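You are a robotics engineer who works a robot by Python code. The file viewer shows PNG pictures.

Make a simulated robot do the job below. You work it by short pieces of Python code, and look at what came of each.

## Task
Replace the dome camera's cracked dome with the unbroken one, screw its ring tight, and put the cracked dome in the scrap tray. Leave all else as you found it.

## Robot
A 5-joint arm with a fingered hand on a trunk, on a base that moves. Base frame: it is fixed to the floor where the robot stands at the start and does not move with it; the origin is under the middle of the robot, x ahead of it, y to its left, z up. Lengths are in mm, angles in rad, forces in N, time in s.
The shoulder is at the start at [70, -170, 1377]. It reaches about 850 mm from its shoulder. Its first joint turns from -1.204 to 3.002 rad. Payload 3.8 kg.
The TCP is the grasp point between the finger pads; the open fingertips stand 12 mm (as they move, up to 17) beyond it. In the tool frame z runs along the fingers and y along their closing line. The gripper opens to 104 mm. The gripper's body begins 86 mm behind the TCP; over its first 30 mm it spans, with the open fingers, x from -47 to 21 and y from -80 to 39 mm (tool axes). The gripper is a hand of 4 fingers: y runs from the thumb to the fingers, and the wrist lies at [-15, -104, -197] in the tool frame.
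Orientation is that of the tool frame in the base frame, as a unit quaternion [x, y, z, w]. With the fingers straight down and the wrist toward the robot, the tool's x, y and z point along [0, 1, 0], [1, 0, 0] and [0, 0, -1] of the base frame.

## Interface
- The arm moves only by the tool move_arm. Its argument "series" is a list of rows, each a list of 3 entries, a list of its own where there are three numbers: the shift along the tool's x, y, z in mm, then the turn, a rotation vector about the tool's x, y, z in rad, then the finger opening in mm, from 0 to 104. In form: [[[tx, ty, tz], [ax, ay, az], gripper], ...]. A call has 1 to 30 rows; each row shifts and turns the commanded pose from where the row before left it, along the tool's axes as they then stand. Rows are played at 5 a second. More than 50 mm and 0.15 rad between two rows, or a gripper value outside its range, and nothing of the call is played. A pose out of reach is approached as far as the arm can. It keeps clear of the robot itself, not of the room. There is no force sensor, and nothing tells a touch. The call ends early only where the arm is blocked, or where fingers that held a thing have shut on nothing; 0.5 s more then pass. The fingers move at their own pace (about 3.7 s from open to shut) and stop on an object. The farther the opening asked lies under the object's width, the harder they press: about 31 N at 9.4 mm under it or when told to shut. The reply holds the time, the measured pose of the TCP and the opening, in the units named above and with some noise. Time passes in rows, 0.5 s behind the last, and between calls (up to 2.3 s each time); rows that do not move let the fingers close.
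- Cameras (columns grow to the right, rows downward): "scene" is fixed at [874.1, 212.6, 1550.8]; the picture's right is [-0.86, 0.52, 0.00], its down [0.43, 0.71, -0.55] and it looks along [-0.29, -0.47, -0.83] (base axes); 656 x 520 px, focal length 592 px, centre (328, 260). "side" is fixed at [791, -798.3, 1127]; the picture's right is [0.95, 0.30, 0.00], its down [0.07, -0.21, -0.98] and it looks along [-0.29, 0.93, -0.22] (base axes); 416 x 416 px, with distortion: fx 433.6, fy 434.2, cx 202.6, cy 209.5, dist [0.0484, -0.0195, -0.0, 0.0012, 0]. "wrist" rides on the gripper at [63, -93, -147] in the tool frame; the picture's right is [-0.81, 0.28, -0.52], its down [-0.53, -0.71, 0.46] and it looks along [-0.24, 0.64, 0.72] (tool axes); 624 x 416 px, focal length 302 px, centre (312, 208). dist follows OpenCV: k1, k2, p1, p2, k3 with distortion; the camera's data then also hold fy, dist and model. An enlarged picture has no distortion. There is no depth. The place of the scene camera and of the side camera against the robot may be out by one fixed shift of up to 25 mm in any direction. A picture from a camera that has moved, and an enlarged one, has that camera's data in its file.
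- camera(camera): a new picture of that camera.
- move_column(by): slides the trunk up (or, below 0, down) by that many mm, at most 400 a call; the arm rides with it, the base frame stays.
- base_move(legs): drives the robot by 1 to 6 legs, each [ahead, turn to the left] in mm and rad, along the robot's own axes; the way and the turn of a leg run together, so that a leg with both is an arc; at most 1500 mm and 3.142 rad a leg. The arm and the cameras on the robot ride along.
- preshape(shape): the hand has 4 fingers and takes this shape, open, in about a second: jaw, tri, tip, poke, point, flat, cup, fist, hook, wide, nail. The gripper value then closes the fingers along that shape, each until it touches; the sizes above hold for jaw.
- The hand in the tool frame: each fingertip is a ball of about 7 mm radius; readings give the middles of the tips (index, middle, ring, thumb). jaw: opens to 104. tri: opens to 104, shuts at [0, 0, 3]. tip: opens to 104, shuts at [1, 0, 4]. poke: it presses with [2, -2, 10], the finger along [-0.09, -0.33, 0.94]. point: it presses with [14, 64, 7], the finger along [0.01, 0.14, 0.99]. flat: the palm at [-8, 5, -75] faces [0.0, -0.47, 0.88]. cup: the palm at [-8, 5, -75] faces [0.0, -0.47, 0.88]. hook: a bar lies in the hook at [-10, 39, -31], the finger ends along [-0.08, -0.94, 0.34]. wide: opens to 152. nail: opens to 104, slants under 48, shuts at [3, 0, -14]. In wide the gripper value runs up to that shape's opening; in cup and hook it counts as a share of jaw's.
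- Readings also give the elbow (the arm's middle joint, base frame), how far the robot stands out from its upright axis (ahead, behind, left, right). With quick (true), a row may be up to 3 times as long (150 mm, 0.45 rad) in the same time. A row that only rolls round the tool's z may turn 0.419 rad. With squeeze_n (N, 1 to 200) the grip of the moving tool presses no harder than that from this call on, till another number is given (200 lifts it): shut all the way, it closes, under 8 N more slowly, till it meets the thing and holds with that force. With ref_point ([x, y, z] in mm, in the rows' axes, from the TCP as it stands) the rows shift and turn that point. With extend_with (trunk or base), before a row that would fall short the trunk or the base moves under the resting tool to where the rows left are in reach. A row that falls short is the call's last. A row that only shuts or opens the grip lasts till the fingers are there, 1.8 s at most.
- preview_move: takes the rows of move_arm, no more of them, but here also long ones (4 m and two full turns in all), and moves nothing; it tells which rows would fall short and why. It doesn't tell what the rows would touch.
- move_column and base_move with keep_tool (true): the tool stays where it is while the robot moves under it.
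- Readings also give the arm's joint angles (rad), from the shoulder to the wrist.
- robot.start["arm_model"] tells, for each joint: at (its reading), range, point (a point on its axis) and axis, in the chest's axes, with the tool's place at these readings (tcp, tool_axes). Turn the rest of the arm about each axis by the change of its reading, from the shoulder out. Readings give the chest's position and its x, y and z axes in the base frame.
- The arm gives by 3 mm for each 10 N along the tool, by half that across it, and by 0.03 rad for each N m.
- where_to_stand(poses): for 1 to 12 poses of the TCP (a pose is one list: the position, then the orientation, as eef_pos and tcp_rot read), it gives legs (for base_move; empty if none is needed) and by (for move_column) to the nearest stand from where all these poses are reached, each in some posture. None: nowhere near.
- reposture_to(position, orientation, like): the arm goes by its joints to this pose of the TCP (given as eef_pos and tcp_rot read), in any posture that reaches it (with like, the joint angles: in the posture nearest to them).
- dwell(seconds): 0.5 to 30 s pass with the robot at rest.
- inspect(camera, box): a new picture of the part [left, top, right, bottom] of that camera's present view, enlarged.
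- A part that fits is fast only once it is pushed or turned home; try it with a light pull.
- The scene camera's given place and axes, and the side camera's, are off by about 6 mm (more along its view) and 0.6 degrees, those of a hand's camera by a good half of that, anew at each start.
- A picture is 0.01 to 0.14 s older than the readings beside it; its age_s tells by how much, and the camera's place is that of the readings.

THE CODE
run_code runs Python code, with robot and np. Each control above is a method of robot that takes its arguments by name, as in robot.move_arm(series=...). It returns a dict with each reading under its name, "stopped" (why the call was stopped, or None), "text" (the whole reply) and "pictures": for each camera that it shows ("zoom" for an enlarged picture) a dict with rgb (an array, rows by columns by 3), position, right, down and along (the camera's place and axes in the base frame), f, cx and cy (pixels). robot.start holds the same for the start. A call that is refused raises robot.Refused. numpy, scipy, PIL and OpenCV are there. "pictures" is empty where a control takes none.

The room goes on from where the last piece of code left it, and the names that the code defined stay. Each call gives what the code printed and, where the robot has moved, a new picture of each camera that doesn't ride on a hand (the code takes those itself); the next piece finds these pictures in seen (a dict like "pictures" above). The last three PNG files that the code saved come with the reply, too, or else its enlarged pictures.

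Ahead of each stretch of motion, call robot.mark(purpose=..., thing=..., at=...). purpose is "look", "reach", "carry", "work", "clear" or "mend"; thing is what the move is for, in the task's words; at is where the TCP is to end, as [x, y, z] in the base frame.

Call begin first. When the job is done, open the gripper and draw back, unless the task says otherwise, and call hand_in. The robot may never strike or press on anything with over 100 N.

Request:
begin()

```text
The code runs in /workdir/runs/start0.
time: 0.0
eef_pos: [390.5, -309.7, 1015.7]
tcp_rot: [0.707, 0.707, 0.0, 0.0]
grip_width: 103.4
shape: jaw
fingertips: [[6.1, 58.5, 3.3], [-11.5, 59.6, 4.0], [-28.7, 58.7, 0.0], [-0.3, -60.2, 1.8]]
joint angles: [-0.925, 2.021, 0.0, 2.302, 0.0, -0.731, 2.021]
elbow: [207.1, -473.8, 1440.5]
trunk travel left (down, up): [-829.0, 111.0]
robot x, y, heading: [-1.5, -0.8, 0.001]
stands out: [467.0, 272.0, 309.0, 555.0]
chest position: [-0.2, -0.4, 1377.5]
chest axes: [[1.0, 0.0, 0.0], [0.0, 1.0, 0.0002], [0.0, -0.0002, 1.0]]
at 0 s; pictures: scene, side
```

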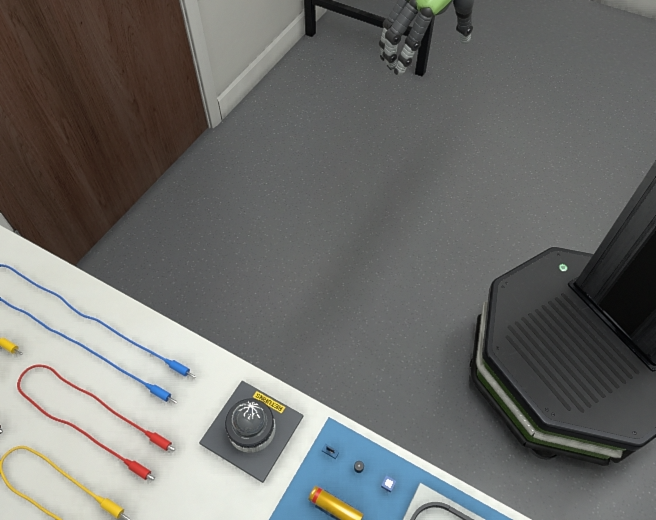

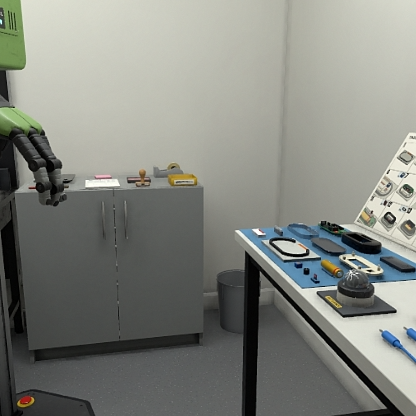

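```python
from PIL import Image
import cv2, json
print({k:v for k,v in robot.start.items() if k not in('pictures',)})
def sv(p,name,s=1):
    im=Image.fromarray(np.array(p['rgb']).astype(np.uint8))
    if s!=1: im=im.resize((int(im.width*s),int(im.height*s)),Image.LANCZOS)
    im.save(name)
def meta(p): return {k:v for k,v in p.items() if k!='rgb'}
for k,p in robot.start['pictures'].items(): print(k,meta(p))
z1=robot.inspect(camera='scene',box=[190,370,320,490])['pictures']['zoom']; sv(z1,'a.png'); print(meta(z1), z1['rgb'].shape)
z2=robot.inspect(camera='side',box=[310,250,400,330])['pictures']['zoom']; sv(z2,'b.png'); print(meta(z2))
w=robot.camera(camera='wrist')['pictures']['wrist']; sv(w,'c.png',1.5); print(meta(w))
```

```text
{'stopped': None, 'text': 'time: 0.0\neef_pos: [390.5, -309.7, 1015.7]\ntcp_rot: [0.707, 0.707, 0.0, 0.0]\ngrip_width: 103.4\nshape: jaw\nfingertips: [[6.1, 58.5, 3.3], [-11.5, 59.6, 4.0], [-28.7, 58.7, 0.0], [-0.3, -60.2, 1.8]]\njoint angles: [-0.925, 2.021, 0.0, 2.302, 0.0, -0.731, 2.021]\nelbow: [207.1, -473.8, 1440.5]\ntrunk travel left (down, up): [-829.0, 111.0]\nrobot x, y, heading: [-1.5, -0.8, 0.001]\nstands out: [467.0, 272.0, 309.0, 555.0]\nchest position: [-0.2, -0.4, 1377.5]\nchest axes: [[1.0, 0.0, 0.0], [0.0, 1.0, 0.0002], [0.0, -0.0002, 1.0]]', 'time': 0.0, 'eef_pos': [390.5, -309.7, 1015.7], 'tcp_rot': [0.707, 0.707, 0.0, 0.0], 'grip_width': 103.4, 'shape': 'jaw', 'fingertips': [[6.1, 58.5, 3.3], [-11.5, 59.6, 4.0], [-28.7, 58.7, 0.0], [-0.3, -60.2, 1.8]], 'joint angles': [-0.925, 2.021, 0.0, 2.302, 0.0, -0.731, 2.021], 'elbow': [207.1, -473.8, 1440.5], 'trunk travel left (down, up)': [-829.0, 111.0], 'robot x, y, heading': [-1.5, -0.8, 0.001], 'stands out': [467.0, 272.0, 309.0, 555.0], 'chest position': [-0.2, -0.4, 1377.5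], 'chest axes': [[1.0, 0.0, 0.0], [0.0, 1.0, 0.0002], [0.0, -0.0002, 1.0]], 'arm_model': {'at': [-0.92502, 2.02057, 0.0, 2.30296, 0.0, -0.73199, 2.02074], 'range': [[-1.15192, 2.96706], [-0.40143, 2.56563], [0.0, 0.0], [0.03491, 2.51327], [0.0, 0.0], [-2.00713, 2.00713], [-3.00197, 3.00197]], 'point': [[69.9, -100.1, 0.1], [69.9, -169.2, 0.1], [105.3, -261.0, 26.8], [205.7, -475.0, 65.4], [244.8, -440.2, -14.4], [286.4, -324.3, -162.7], [319.5, -324.3, -206.6]], 'axis': [[0.0, -1.0, 0.0002], [-0.6019, 0.0002, 0.7986], [0.0, 0.0, 0.0], [0.7191, 0.435, 0.5419], [0.0, 0.0, 0.0], [0.7191, 0.435, 0.5419], [0.6019, -0.0002, -0.7986]], 'slides': [False, False, False, False, False, False, False], 'tcp': [390.8, -309.3, -359.9], 'tool_axes': [[0.0, 1.0, -0.0002], [1.0, 0.0, 0.0001], [0.0001, -0.0002, -1.0]]}}
scene {'position': array([ 874.1,  212.6, 1550.8]), 'right': array([-0.856 ,  0.5169,  0.    ]), 'down': array([ 0.4311,  0.7139, -0.5519]), 'along': array([-0.2853, -0.4724, -0.8339]), 'f': 592.5, 'cx': 328.0, 'cy': 260.0, 'age_s': 0.107}
wrist {'position': array([ 296.4, -248.5, 1163.7]), 'right': array([ 0.2748, -0.8105,  0.5172]), 'down': array([-0.7133, -0.5326, -0.4554]), 'along': array([ 0.6447, -0.2438, -0.7246]), 'f': 302.3, 'cx': 312.0, 'cy': 208.0, 'age_s': 0.045}
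side {'position': array([ 791. , -798.3, 1127. ]), 'right': array([0.9537, 0.3008, 0.    ]), 'down': array([ 0.0657, -0.2084, -0.9758]), 'along': array([-0.2936,  0.9306, -0.2185]), 'f': 433.6, 'cx': 202.6, 'cy': 209.5, 'fy': 434.2, 'dist': array([ 0.0484, -0.0195, -0.    ,  0.0012,  0.    ]), 'model': 'radial', 'age_s': 0.089}
{'position': array([ 874.1,  212.6, 1550.8]), 'right': array([-0.856 ,  0.5169,  0.    ]), 'down': array([ 0.4311,  0.7139, -0.5519]), 'along': array([-0.2853, -0.4724, -0.8339]), 'f': 2567.5, 'cx': 644.3, 'cy': -476.7, 'age_s': 0.107} (520, 656, 3)
{'position': array([ 791. , -798.3, 1127. ]), 'right': array([0.9537, 0.3008, 0.    ]), 'down': array([ 0.0657, -0.2084, -0.9758]), 'along': array([-0.2936,  0.9306, -0.2185]), 'f': 2033.9, 'cx': -500.1, 'cy': -166.3, 'age_s': 0.089}
{'position': array([ 296.4, -248.5, 1163.7]), 'right': array([ 0.2748, -0.8105,  0.5172]), 'down': array([-0.7133, -0.5326, -0.4554]), 'along': array([ 0.6447, -0.2438, -0.7246]), 'f': 302.3, 'cx': 312.0, 'cy': 208.0, 'age_s': 0.045}
at 0 s; pictures: a.png, b.png, c.png
```

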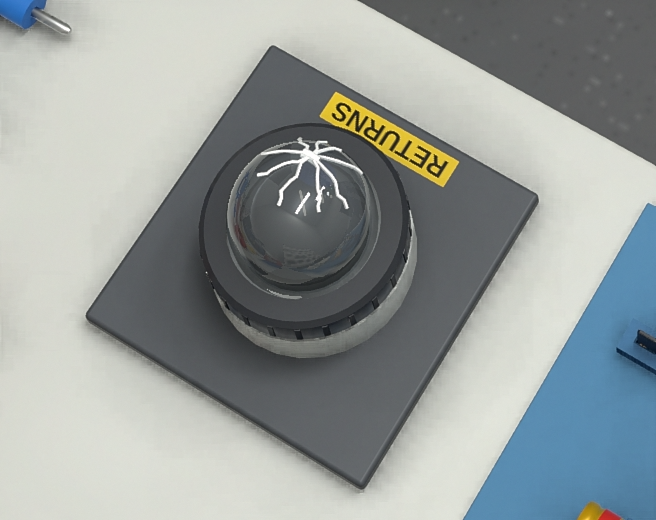

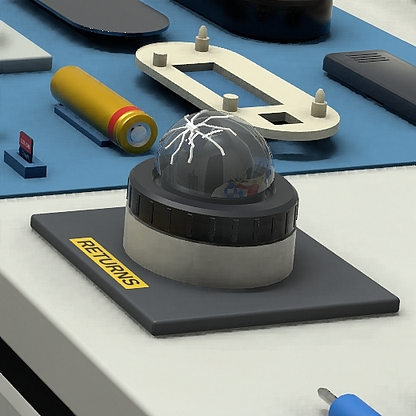

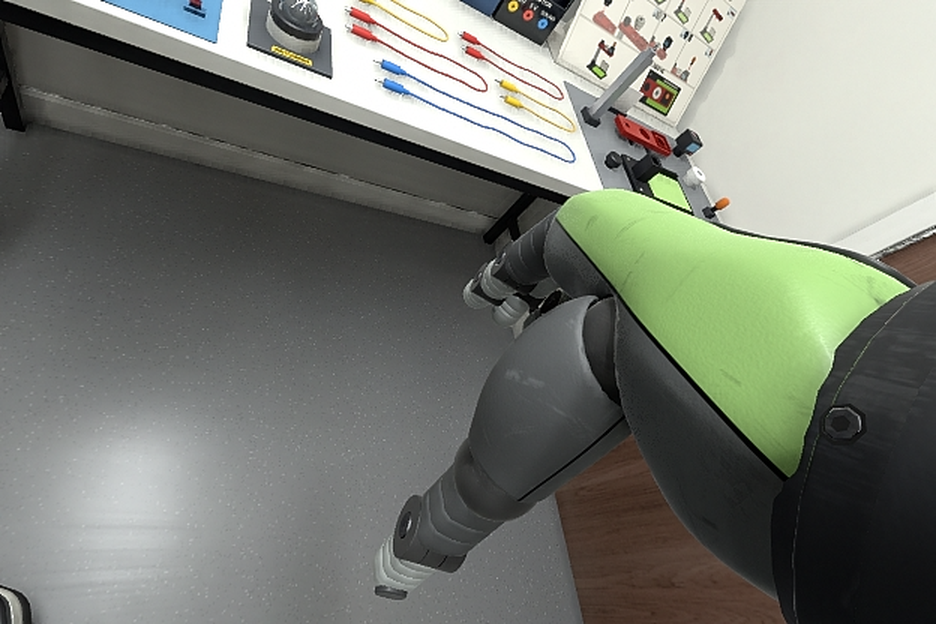

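```python
def zoom(cam,box,name=None,s=1):
    p=robot.inspect(camera=cam,box=box)['pictures']['zoom']
    if name: sv(p,name,s)
    return p
a=zoom('side',[230,190,416,330],'a.png',2)
b=zoom('side',[0,130,210,250],'b.png',2)
c=zoom('wrist',[280,0,520,160],'c.png',1.5)
```

```text
at 0 s; pictures: a.png, b.png, c.png
```

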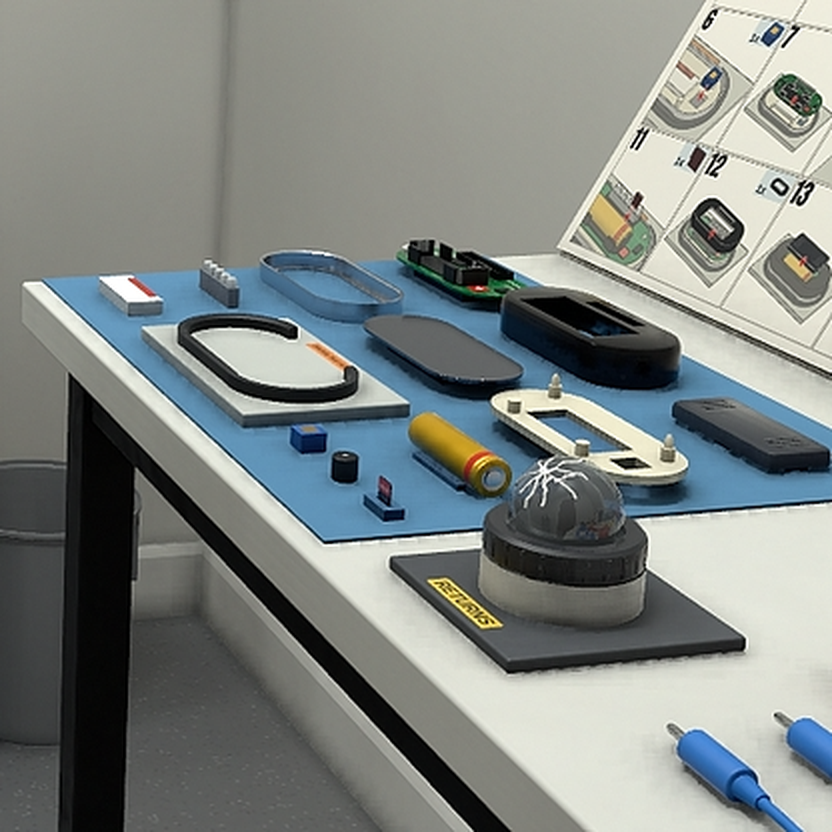

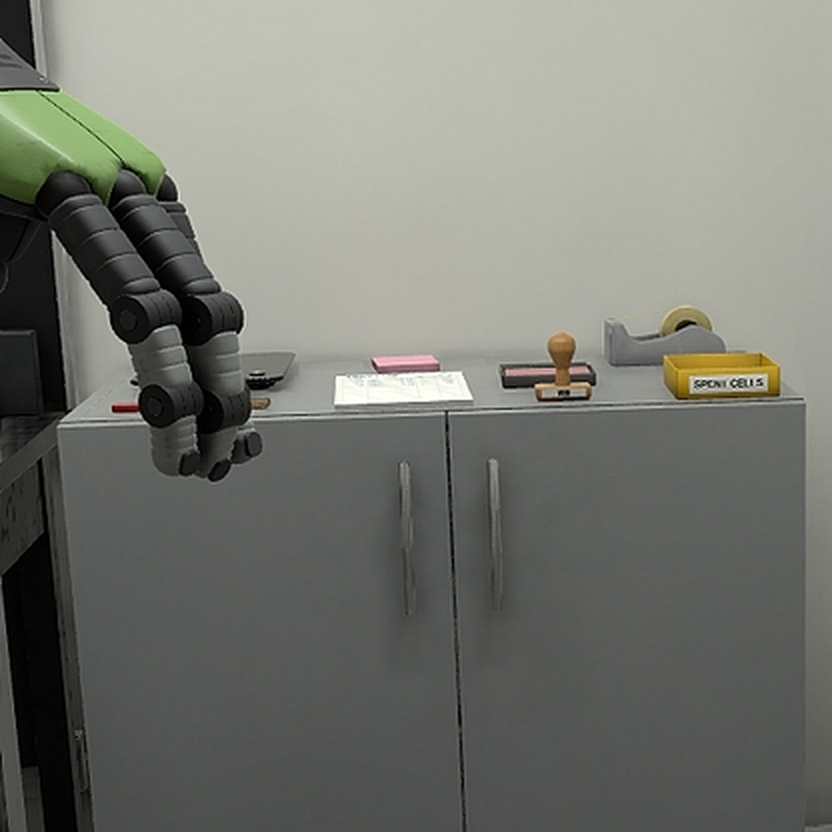

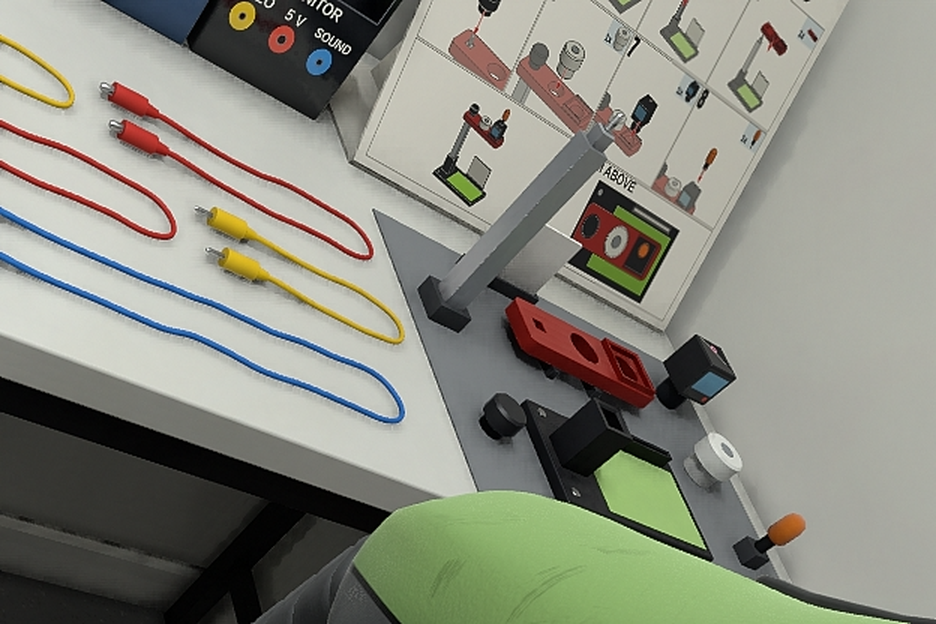

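```python
from scipy.spatial.transform import Rotation as R
np.set_printoptions(precision=3,suppress=True,linewidth=150)
def ray(p,u,v):
    x=(u-p['cx'])/p['f']; y=(v-p['cy'])/p.get('fy',p['f'])
    if 'dist' in p:
        K=np.array([[p['f'],0,p['cx']],[0,p['fy'],p['cy']],[0,0,1]])
        x,y=cv2.undistortPoints(np.array([[[u,v]]],float),K,np.array(p['dist']))[0,0]
    d=np.array(p['along'])+x*np.array(p['right'])+y*np.array(p['down'])
    return np.array(p['position'],float),d/np.linalg.norm(d)
def onz(p,u,v,z):
    o,d=ray(p,u,v); return o+d*(z-o[2])/d[2]
def tri(*obs):
    A=np.zeros((3,3));b=np.zeros(3);rs=[]
    for p,u,v in obs:
        o,d=ray(p,u,v);M=np.eye(3)-np.outer(d,d);A+=M;b+=M@o;rs.append((o,M))
    x=np.linalg.solve(A,b)
    return x,[round(float(np.linalg.norm(M@(x-o))),1) for o,M in rs]
def proj(p,X):
    d=np.array(X,float)-p['position']
    z=d@p['along']
    return np.stack([p['cx']+p['f']*(d@p['right'])/z,p['cy']+p.get('fy',p['f'])*(d@p['down'])/z],-1)
for n,(s,t) in dict(c1=((272,46),(153,322)),c2=((538,197),(31,215)),c3=((87,317),(399,297)),crack=((311,156),(190,124))).items():
    print(n,tri((z1,*s),(z2,*t)))
S0=robot.start['pictures']['scene'];D0=robot.start['pictures']['side']
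for uv in [(0,226),(528,519),(310,36),(420,75),(218,125),(85,265),(600,2),(655,18)]:
    print(uv,onz(S0,*uv,780),onz(S0,*uv,0))
a=zoom('scene',[280,0,480,120],'a.png',1.5)
b=zoom('wrist',[120,0,300,100],'b.png',1.5)
c=zoom('side',[0,140,100,416],'c.png',2)
```

```text
c1 (array([ 813.715, -104.112,  805.143]), [2.5, 2.5])
c2 (array([767.507, -20.988, 805.   ]), [2.4, 2.4])
c3 (array([897.228, -57.129, 805.535]), [1.9, 1.9])
crack (array([823.058, -46.737, 858.714]), [2.6, 2.6])
(0, 226) [1031.513 -555.592  780.   ] [ 1190.805 -1332.953     0.   ]
(528, 519) [597.513 222.744 780.   ] [317.625 233.008   0.   ]
(310, 36) [ 353.523 -721.853  780.   ] [ -173.268 -1667.46      0.   ]
(420, 75) [ 230.012 -503.985  780.   ] [ -421.763 -1229.123     0.   ]
(218, 125) [ 629.624 -583.098  780.   ] [  382.23  -1388.294     0.   ]
(85, 265) [ 937.898 -410.956  780.   ] [ 1002.458 -1041.955    -0.   ]
(600, 2) [-250.436 -496.375  780.   ] [-1388.395 -1213.812     0.   ]
(655, 18) [-308.802 -393.807  780.   ] [-1505.824 -1007.452     0.   ]
at 0 s; pictures: a.png, b.png, c.png
```

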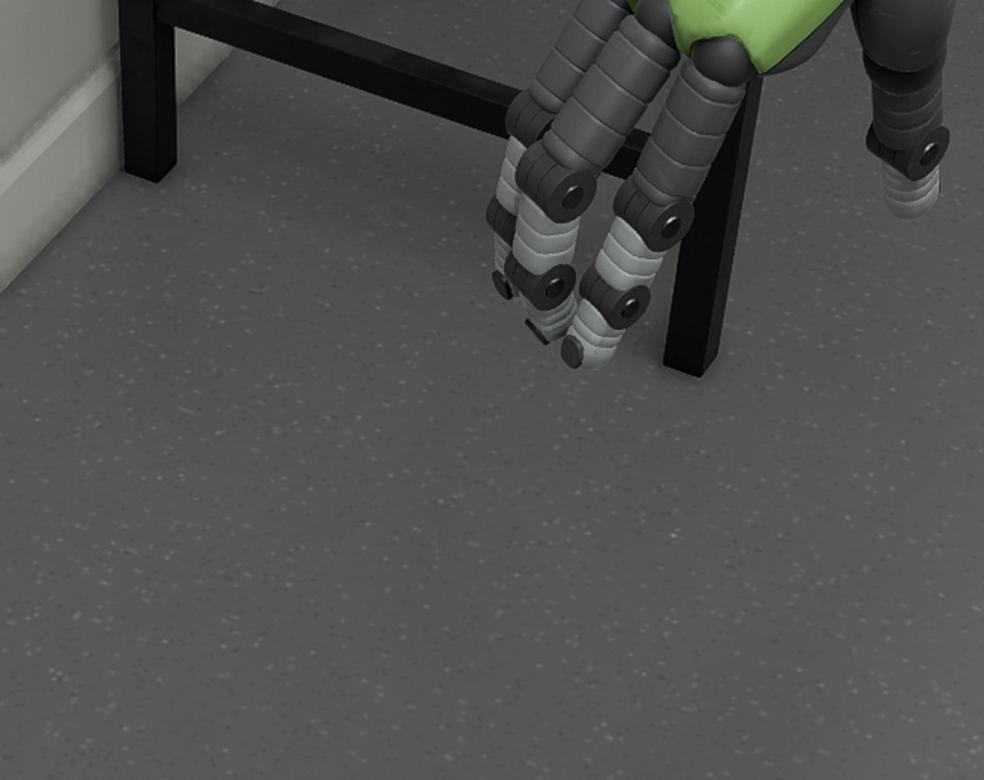

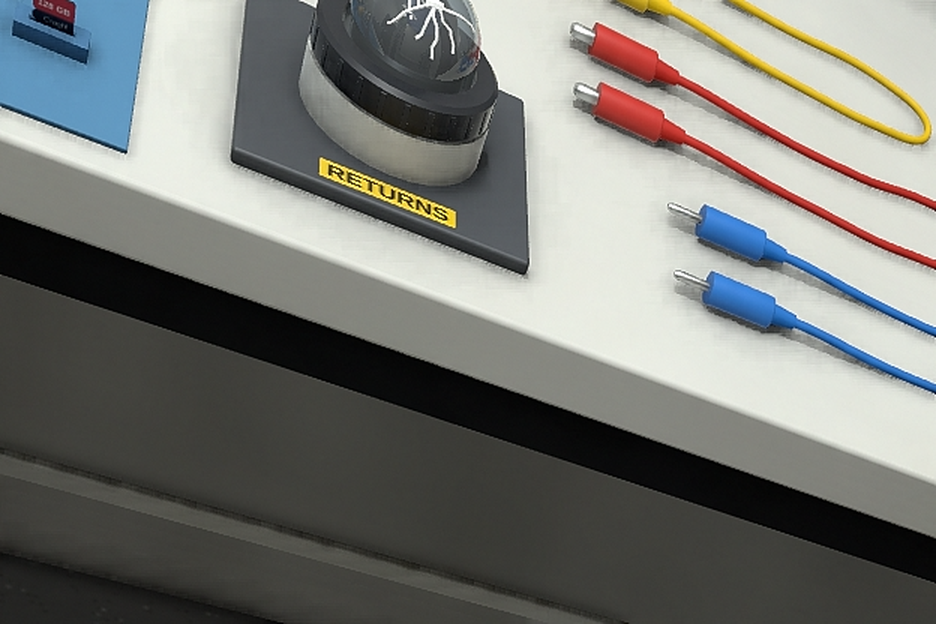

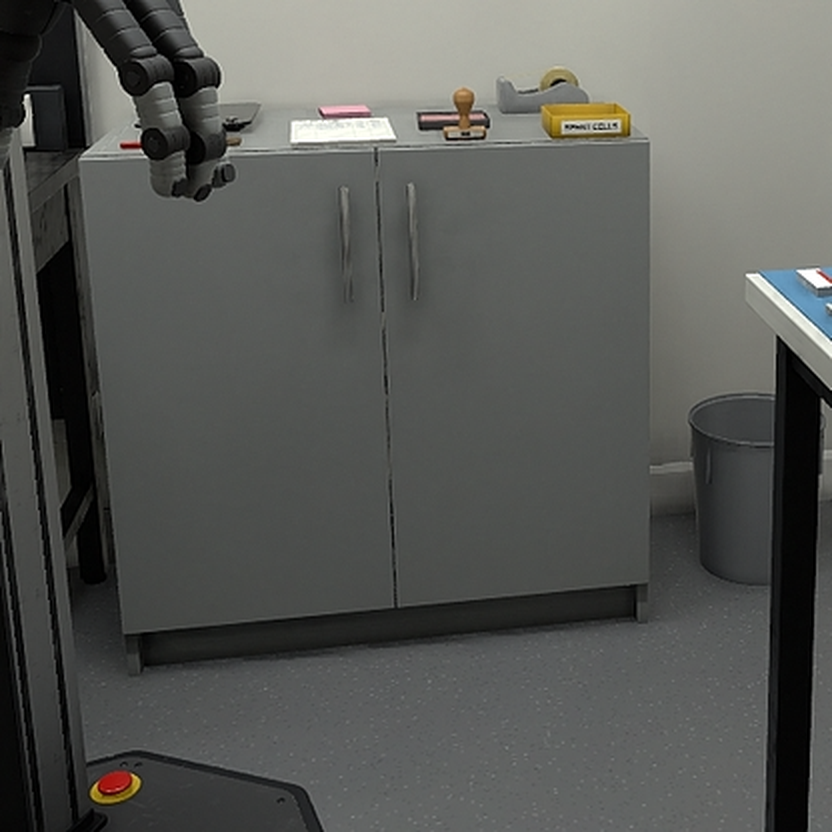

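```python
A=np.array([0.873,0.487]);B=np.array([-0.487,0.873])
def room(P): return np.round([P[:2]@A,P[:2]@B])
for n,uv in dict(cabL=(134/2,673/2),cabR=(648/2,621/2),leg=(93/2,583/2),wall=(670/2,515/2)).items():
    P=onz(c,*uv,0);print(n,P,room(P))
a=zoom('side',[0,140,70,230],'a.png',2)
b=zoom('scene',[540,0,656,90],'b.png',1)
c2=zoom('wrist',[440,0,624,220],'c.png',1)
```

```text
cabL [-499.381  692.472    0.   ] [-99. 848.]
cabR [ 201.672 1072.801    0.   ] [699. 838.]
leg [-750.973  904.353    0.   ] [-215. 1155.]
wall [ 124.57  1458.468    0.   ] [ 819. 1213.]
at 0 s; pictures: a.png, b.png, c.png
```

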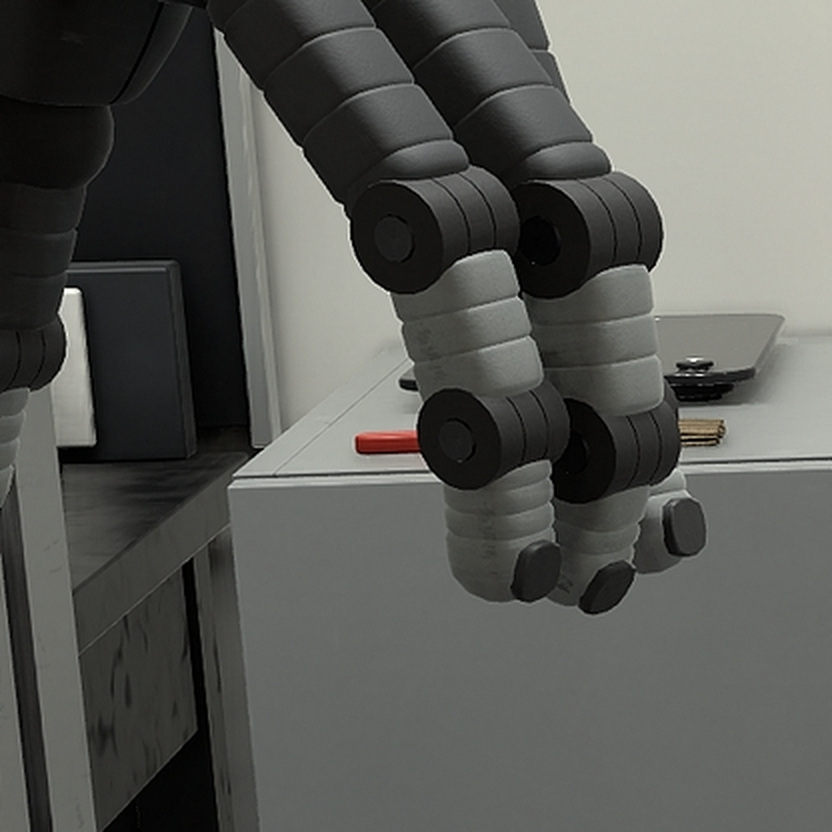

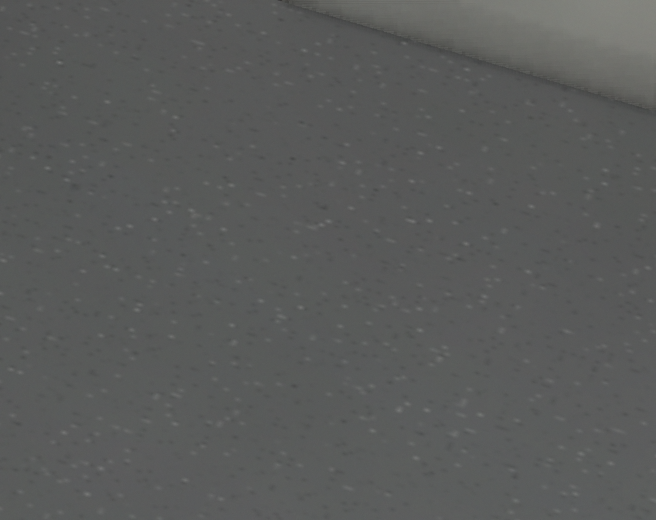

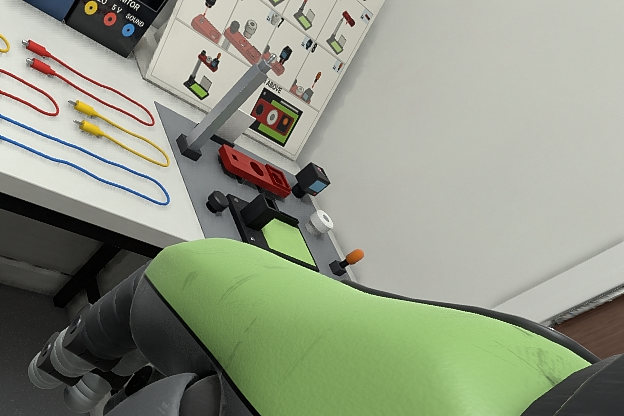

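```python
robot.mark(purpose='look',thing='dome camera, unbroken dome and scrap tray',at=[442,230,1016])
r=robot.base_move(legs=[[0,1.15]]);print(r['text'])
for k,p in r['pictures'].items(): print(k,meta(p))
w=robot.camera(camera='wrist')['pictures']['wrist']; sv(w,'c.png',1.5)
```

```text
time: 3.5
eef_pos: [440.5, 233.2, 1017.4]
tcp_rot: [0.205, 0.979, 0.0, 0.0]
grip_width: 103.4
shape: jaw
fingertips: [[6.1, 58.5, 3.3], [-11.5, 59.6, 4.0], [-28.7, 58.7, 0.0], [-0.3, -60.2, 1.8]]
joint angles: [-0.925, 2.019, 0.0, 2.304, 0.0, -0.733, 2.021]
elbow: [519.8, -3.0, 1440.3]
trunk travel left (down, up): [-829.0, 111.0]
robot x, y, heading: [2.0, 1.7, 1.16]
stands out: [467.0, 272.0, 309.0, 555.0]
chest position: [0.1, -0.2, 1377.5]
chest axes: [[0.4024, 0.9155, -0.0001], [-0.9155, 0.4024, 0.0002], [0.0002, -0.0001, 1.0]]
at 4 s; pictures: scene, side, c.png
```

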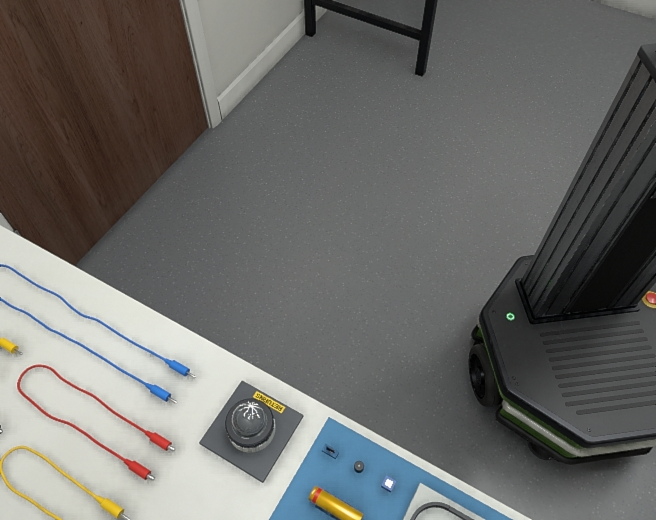

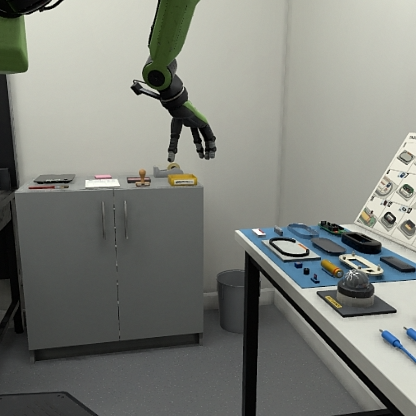

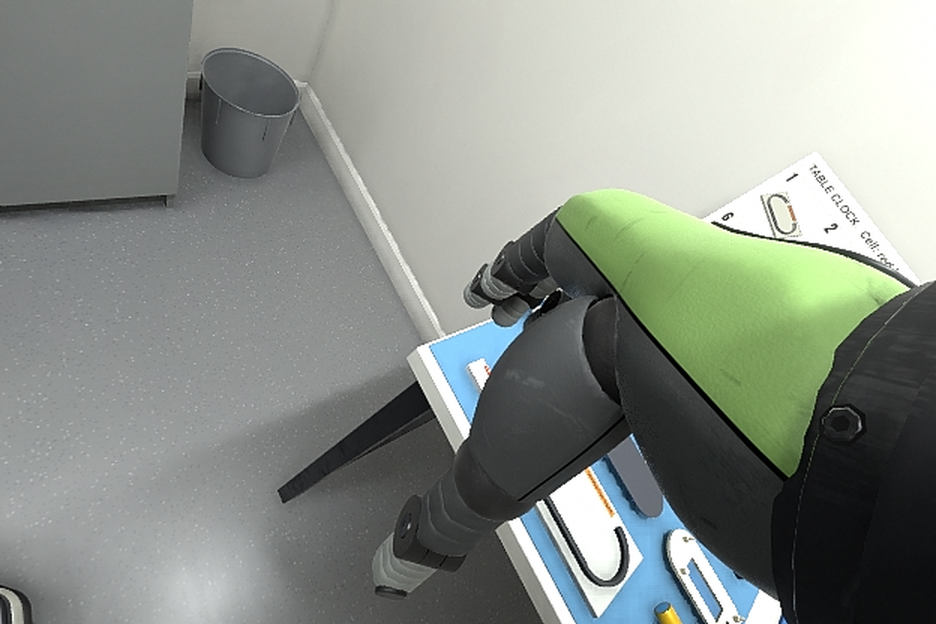

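```python
AM=robot.start['arm_model']
q0=np.array(AM['at']);PT=np.array(AM['point']);AX=np.array(AM['axis']);RNG=np.array(AM['range'])
T0=np.eye(4);T0[:3,:3]=R.from_matrix(np.array(AM['tool_axes']).T).as_matrix();T0[:3,3]=AM['tcp']
JI=[0,1,3,5,6]
def rotm(a,t):
    K=np.array([[0,-a[2],a[1]],[a[2],0,-a[0]],[-a[1],a[0],0]]);return np.eye(3)+np.sin(t)*K+(1-np.cos(t))*K@K
def fk(q,all=False):
    T=np.eye(4);pts=[]
    for i in JI:
        a=AX[i]/np.linalg.norm(AX[i]);M=np.eye(4);M[:3,:3]=rotm(a,q[i]-q0[i]);M[:3,3]=PT[i]-M[:3,:3]@PT[i]
        pts.append(T[:3,:3]@PT[i]+T[:3,3]);T=T@M
    return (T@T0,pts) if all else T@T0
def chest(r):
    T=np.eye(4);T[:3,:3]=R.from_matrix(np.array(r['chest axes']).T).as_matrix();T[:3,3]=r['chest position'];return T
def pose(r):
    T=np.eye(4);T[:3,:3]=R.from_quat(r['tcp_rot']).as_matrix();T[:3,3]=r['eef_pos'];return T
print(chest(r)@fk(r['joint angles']));print(pose(r))
def camT(p):
    T=np.eye(4);T[:3,:3]=R.from_matrix(np.array([p['right'],p['down'],p['along']]).T).as_matrix();T[:3,3]=p['position'];return T
TC=np.linalg.inv(pose(r))@camT(w);print(TC)
print(fk(np.zeros(7),True))
a=zoom('side',[0,50,120,240],'a.png',2)
```

```text
[[  -0.915    0.404   -0.001  440.133]
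 [   0.404    0.915    0.001  232.866]
 [   0.001    0.      -1.    1017.469]
 [   0.       0.       0.       1.   ]]
[[  -0.916    0.401    0.     440.5  ]
 [   0.401    0.916    0.     233.2  ]
 [   0.       0.      -1.    1017.4  ]
 [   0.       0.       0.       1.   ]]
[[  -0.811   -0.53    -0.246   63.13 ]
 [   0.273   -0.715    0.643  -93.154]
 [  -0.517    0.455    0.725 -145.8  ]
 [   0.       0.       0.       1.   ]]
(array([[   0.   ,    0.799,   -0.602,   34.572],
       [   1.   ,   -0.   ,   -0.   , -154.459],
       [  -0.   ,   -0.602,   -0.799, -843.325],
       [   0.   ,    0.   ,    0.   ,    1.   ]]), [array([  69.9, -100.1,    0.1]), array([  69.911, -169.2  ,    0.106]), array([  99.59 , -169.337, -339.51 ]), array([  69.914, -169.412, -623.009]), array([  69.915, -169.444, -677.989])])
at 4 s; pictures: a.png
```

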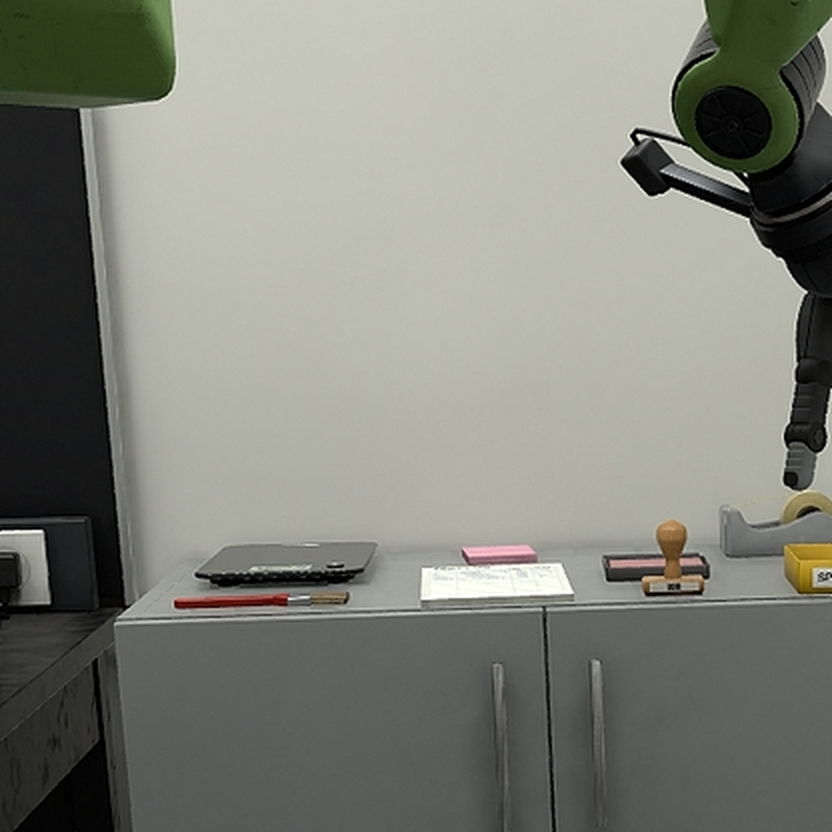

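```python
def rows_from(Tstart,Ts,g):
    rows=[];T=Tstart
    gs=g if hasattr(g,'__len__') else [g]*len(Ts)
    for Tn,gg in zip(Ts,gs):
        D=np.linalg.inv(T)@Tn
        rows.append([[float(x) for x in D[:3,3]],[float(x) for x in R.from_matrix(D[:3,:3]).as_rotvec()],float(gg)]);T=Tn
    return rows
q=np.array(r['joint angles']);qn=q.copy();qn[0]+=0.55
Ts=[fk(q+(qn-q)*s) for s in np.linspace(0,1,8)[1:]]
rows=rows_from(fk(q),Ts,104)
pv=robot.preview_move(series=rows);print(pv['text'])
robot.mark(purpose='look',thing='dome camera, unbroken dome and scrap tray',at=list((chest(r)@Ts[-1])[:3,3]))
r=robot.move_arm(series=rows);print(r['text'])
w1=robot.camera(camera='wrist')['pictures']['wrist']; sv(w1,'a.png',1.5)
if not r['stopped']:
    robot.mark(purpose='look',thing='dome camera, unbroken dome and scrap tray',at=list(rotm([0,0,1],1.2)@np.array(r['eef_pos'])))
    r=robot.base_move(legs=[[0,1.2]]);print(r['text'])
    w2=robot.camera(camera='wrist')['pictures']['wrist']; sv(w2,'b.png',1.5)
```

```text
every row is in reach
fingertips at the last pose, as now bent (base frame): [[512.0, 412.0, 1265.0], [528.0, 406.0, 1265.0], [543.0, 397.0, 1268.0], [477.0, 317.0, 1205.0]]
time: 5.0
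eef_pos: [484.3, 331.1, 1156.9]
tcp_rot: [0.203, 0.962, 0.178, 0.036]
grip_width: 103.4
shape: jaw
fingertips: [[6.1, 58.5, 3.3], [-11.5, 59.6, 4.0], [-28.7, 58.7, 0.0], [-0.3, -60.2, 1.8]]
joint angles: [-0.559, 2.03, 0.0, 2.299, 0.0, -0.726, 2.032]
elbow: [502.5, -28.9, 1487.9]
out of reach, approached as far as the arm can: row 5 (row 5: the arm can't take that pose from this posture; short by 9.0 mm and 0.017 rad)
joints allow a turn about the tool's z of: [0.175, 0.0]
trunk travel left (down, up): [-829.0, 111.0]
robot x, y, heading: [2.0, 1.6, 1.158]
stands out: [567.0, 272.0, 309.0, 554.0]
chest position: [0.8, -1.0, 1377.4]
chest axes: [[0.4029, 0.9152, 0.0002], [-0.9152, 0.4029, 0.0004], [0.0003, -0.0003, 1.0]]
time: 8.2
eef_pos: [-134.2, 572.5, 1156.8]
tcp_rot: [-0.375, 0.909, 0.168, -0.073]
grip_width: 103.4
shape: jaw
fingertips: [[6.1, 58.5, 3.3], [-11.5, 59.6, 4.0], [-28.7, 58.7, 0.0], [-0.3, -60.2, 1.8]]
joint angles: [-0.557, 2.023, 0.0, 2.3, 0.0, -0.726, 2.026]
elbow: [214.2, 458.9, 1486.4]
trunk travel left (down, up): [-830.0, 110.0]
robot x, y, heading: [-1.6, -3.5, 2.355]
stands out: [568.0, 272.0, 309.0, 555.0]
chest position: [-0.7, 1.5, 1377.8]
chest axes: [[-0.7061, 0.7081, -0.0004], [-0.7081, -0.7061, 0.0], [-0.0003, 0.0003, 1.0]]
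at 8 s; pictures: scene, side, a.png, b.png
```

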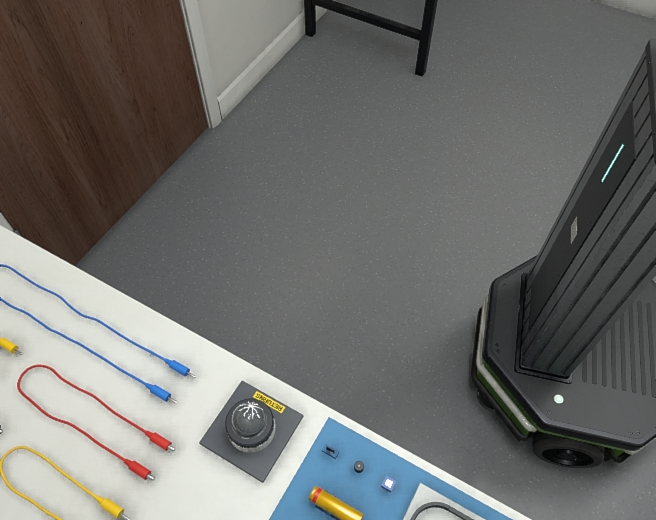

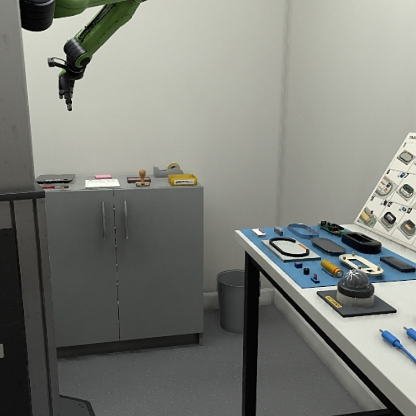

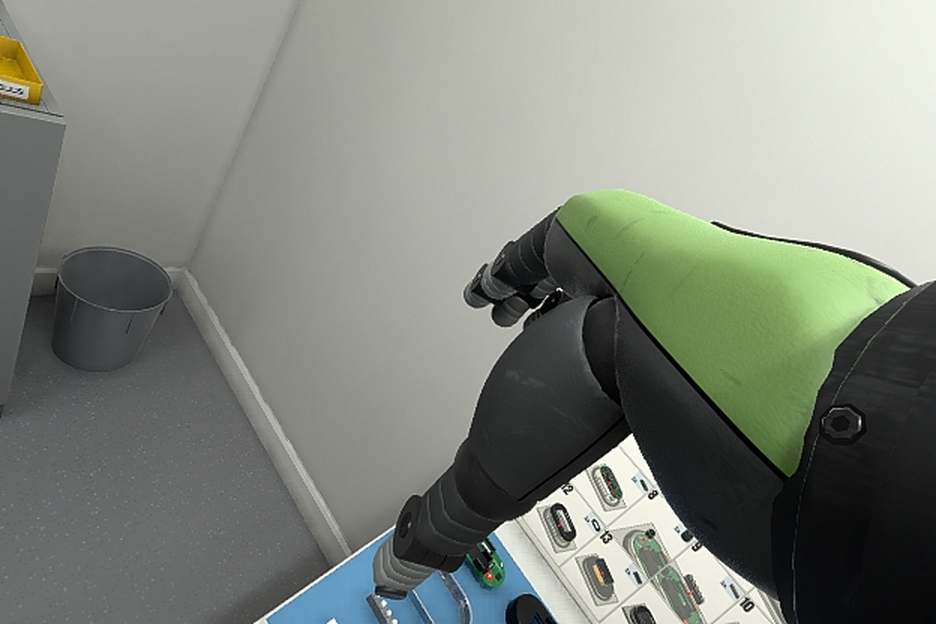

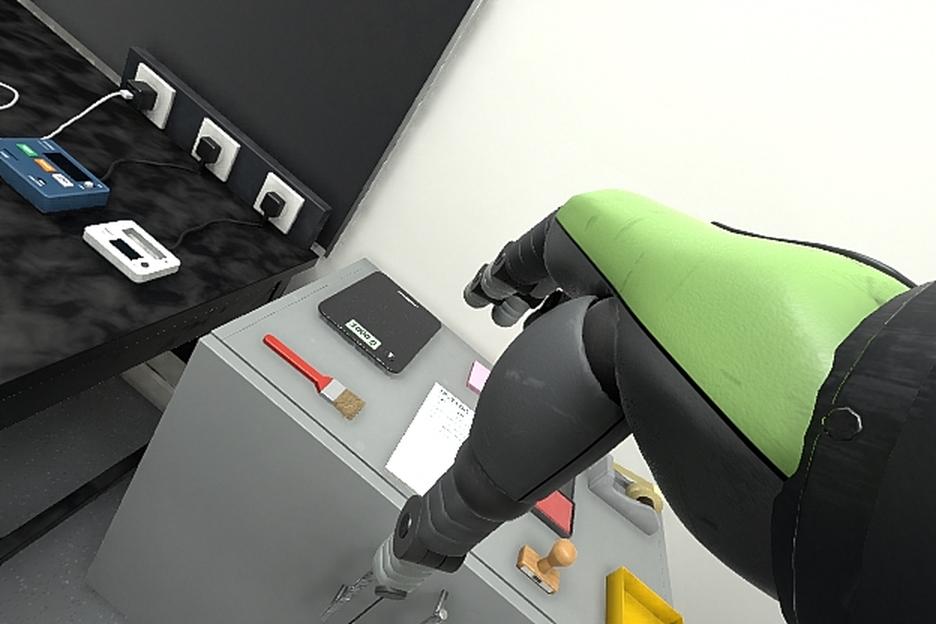

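```python
robot.mark(purpose='look',thing='dome camera, unbroken dome and scrap tray',at=list(rotm([0,0,1],0.95)@np.array(r['eef_pos'])))
r=robot.base_move(legs=[[0,0.95]]);print(r['text'])
w3=robot.camera(camera='wrist')['pictures']['wrist']; sv(w3,'b.png',1.5)
```

```text
time: 11.1
eef_pos: [-543.4, 224.3, 1156.9]
tcp_rot: [0.749, -0.636, -0.118, 0.144]
grip_width: 103.4
shape: jaw
fingertips: [[6.1, 58.5, 3.3], [-11.5, 59.6, 4.0], [-28.7, 58.7, 0.0], [-0.3, -60.2, 1.8]]
joint angles: [-0.552, 2.021, 0.0, 2.302, 0.0, -0.73, 2.026]
elbow: [-248.3, 440.6, 1485.4]
trunk travel left (down, up): [-827.0, 113.0]
robot x, y, heading: [3.7, -1.3, -2.977]
stands out: [567.0, 272.0, 309.0, 556.0]
chest position: [1.4, 1.3, 1374.1]
chest axes: [[-0.9864, -0.1644, 0.0003], [0.1644, -0.9864, 0.0005], [0.0002, 0.0006, 1.0]]
at 11 s; pictures: scene, side, b.png
```

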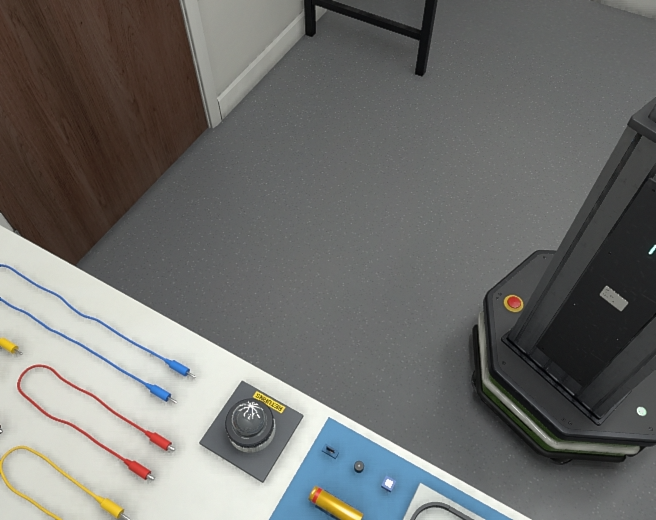

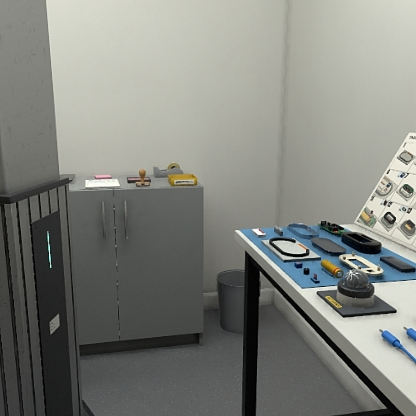

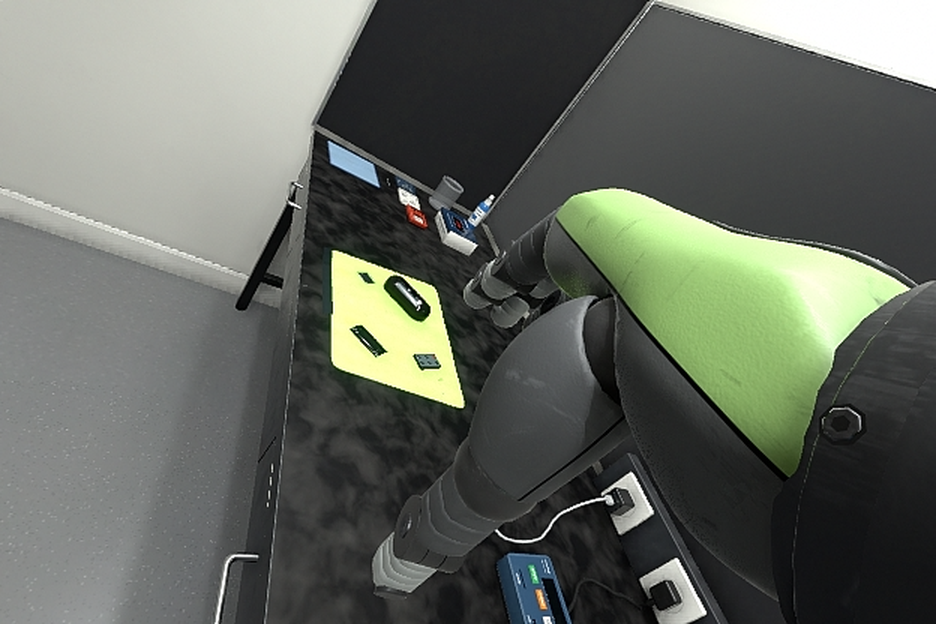

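```python
a=zoom('wrist',[190,70,370,230],'a.png',1.5)
robot.mark(purpose='look',thing='dome camera, unbroken dome and scrap tray',at=list(rotm([0,0,1],1.2)@np.array(r['eef_pos'])))
r=robot.base_move(legs=[[0,1.2]]);print(r['text'])
w4=robot.camera(camera='wrist')['pictures']['wrist']; sv(w4,'b.png',1.5)
```

```text
time: 14.7
eef_pos: [-402.3, -430.1, 1156.7]
tcp_rot: [0.978, -0.097, -0.016, 0.185]
grip_width: 103.4
shape: jaw
fingertips: [[6.1, 58.5, 3.3], [-11.5, 59.6, 4.0], [-28.7, 58.7, 0.0], [-0.3, -60.2, 1.8]]
joint angles: [-0.552, 2.025, 0.0, 2.3, 0.0, -0.728, 2.028]
elbow: [-500.5, -76.1, 1485.2]
trunk travel left (down, up): [-827.0, 113.0]
robot x, y, heading: [-1.3, 4.8, -1.768]
stands out: [568.0, 272.0, 309.0, 555.0]
chest position: [-0.6, 0.3, 1375.6]
chest axes: [[-0.1953, -0.9807, 0.0001], [0.9807, -0.1953, 0.0003], [-0.0003, 0.0001, 1.0]]
at 15 s; pictures: scene, side, a.png, b.png
```

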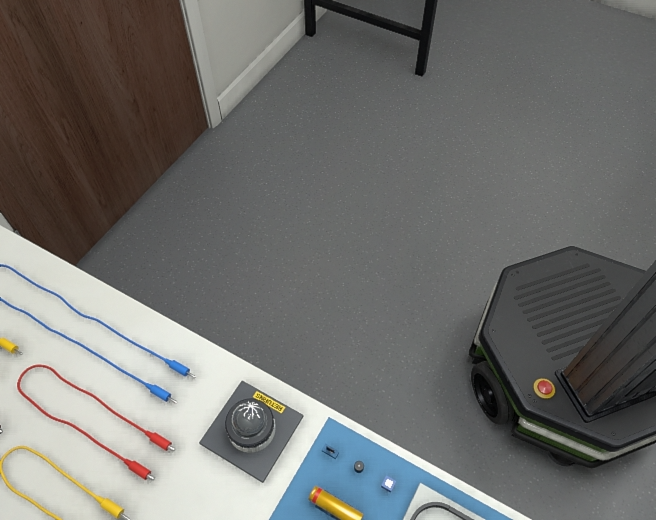

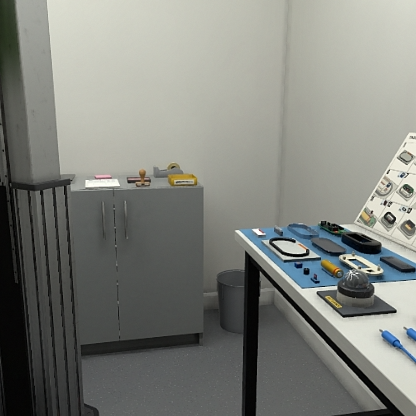

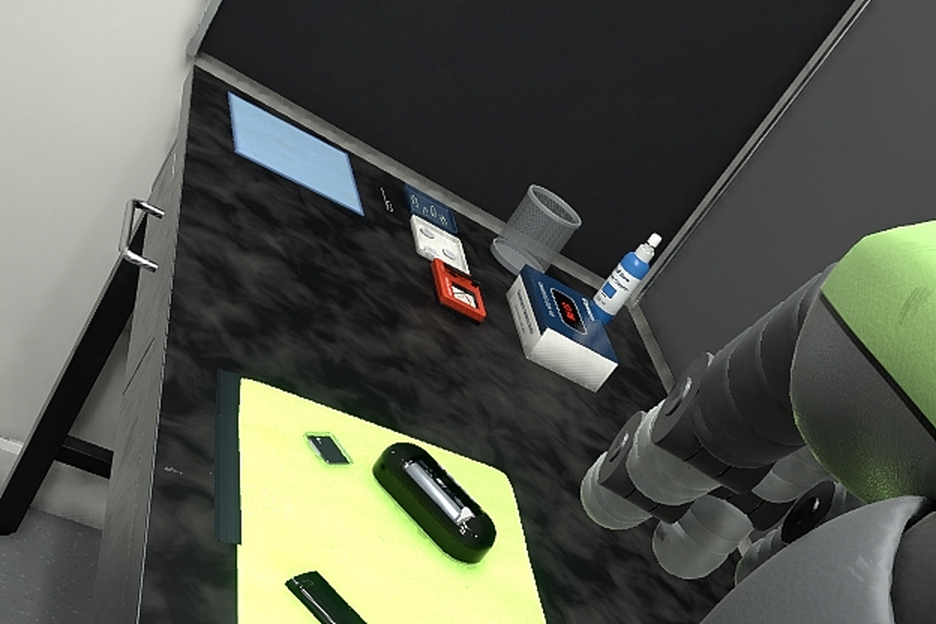

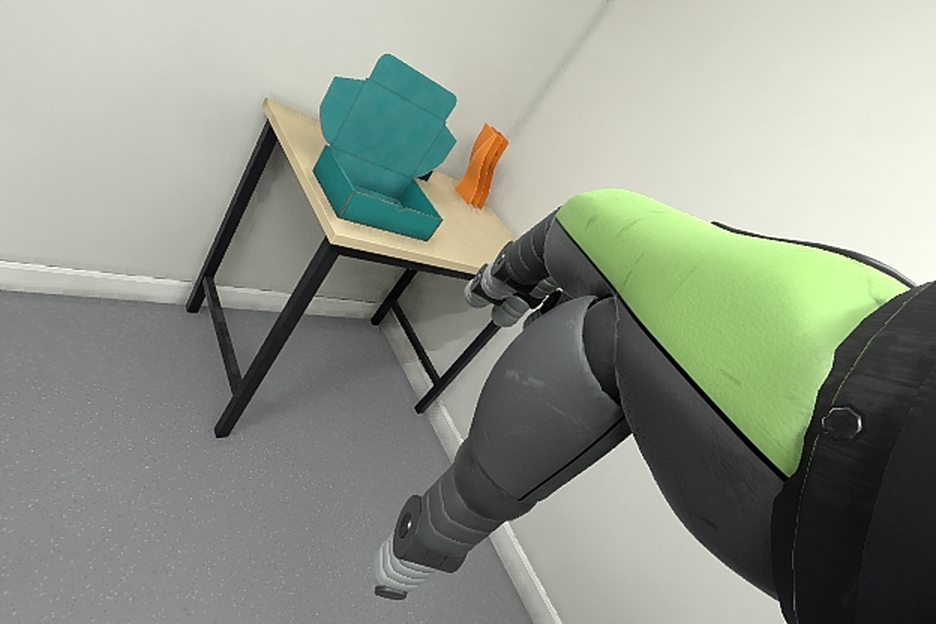

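```python
a=zoom('wrist',[165,30,365,200],'a.png',1.5)
for n,uv in dict(l1=(221/1.5,436/1.5),l2=(192/1.5,311/1.5),l3=(420/1.5,412/1.5),l4=(375/1.5,323/1.5),w=(0,292/1.5),w2=(527/1.5,620/1.5)).items():
    P=onz(w4,*uv,0);print(n,P,room(P))
sv(w,'b.png',1.5)
```

```text
l1 [ -420.159 -1222.778     0.   ] [-962. -863.]
l2 [ -173.339 -1668.646     0.   ] [ -964. -1372.]
l3 [-1109.312 -1611.474     0.   ] [-1753.  -867.]
l4 [ -859.724 -2060.729     0.   ] [-1754. -1380.]
w [  247.875 -1456.666     0.   ] [ -493. -1392.]
w2 [-1520.686  -887.028     0.   ] [-1760.   -34.]
at 15 s; pictures: a.png, b.png
```

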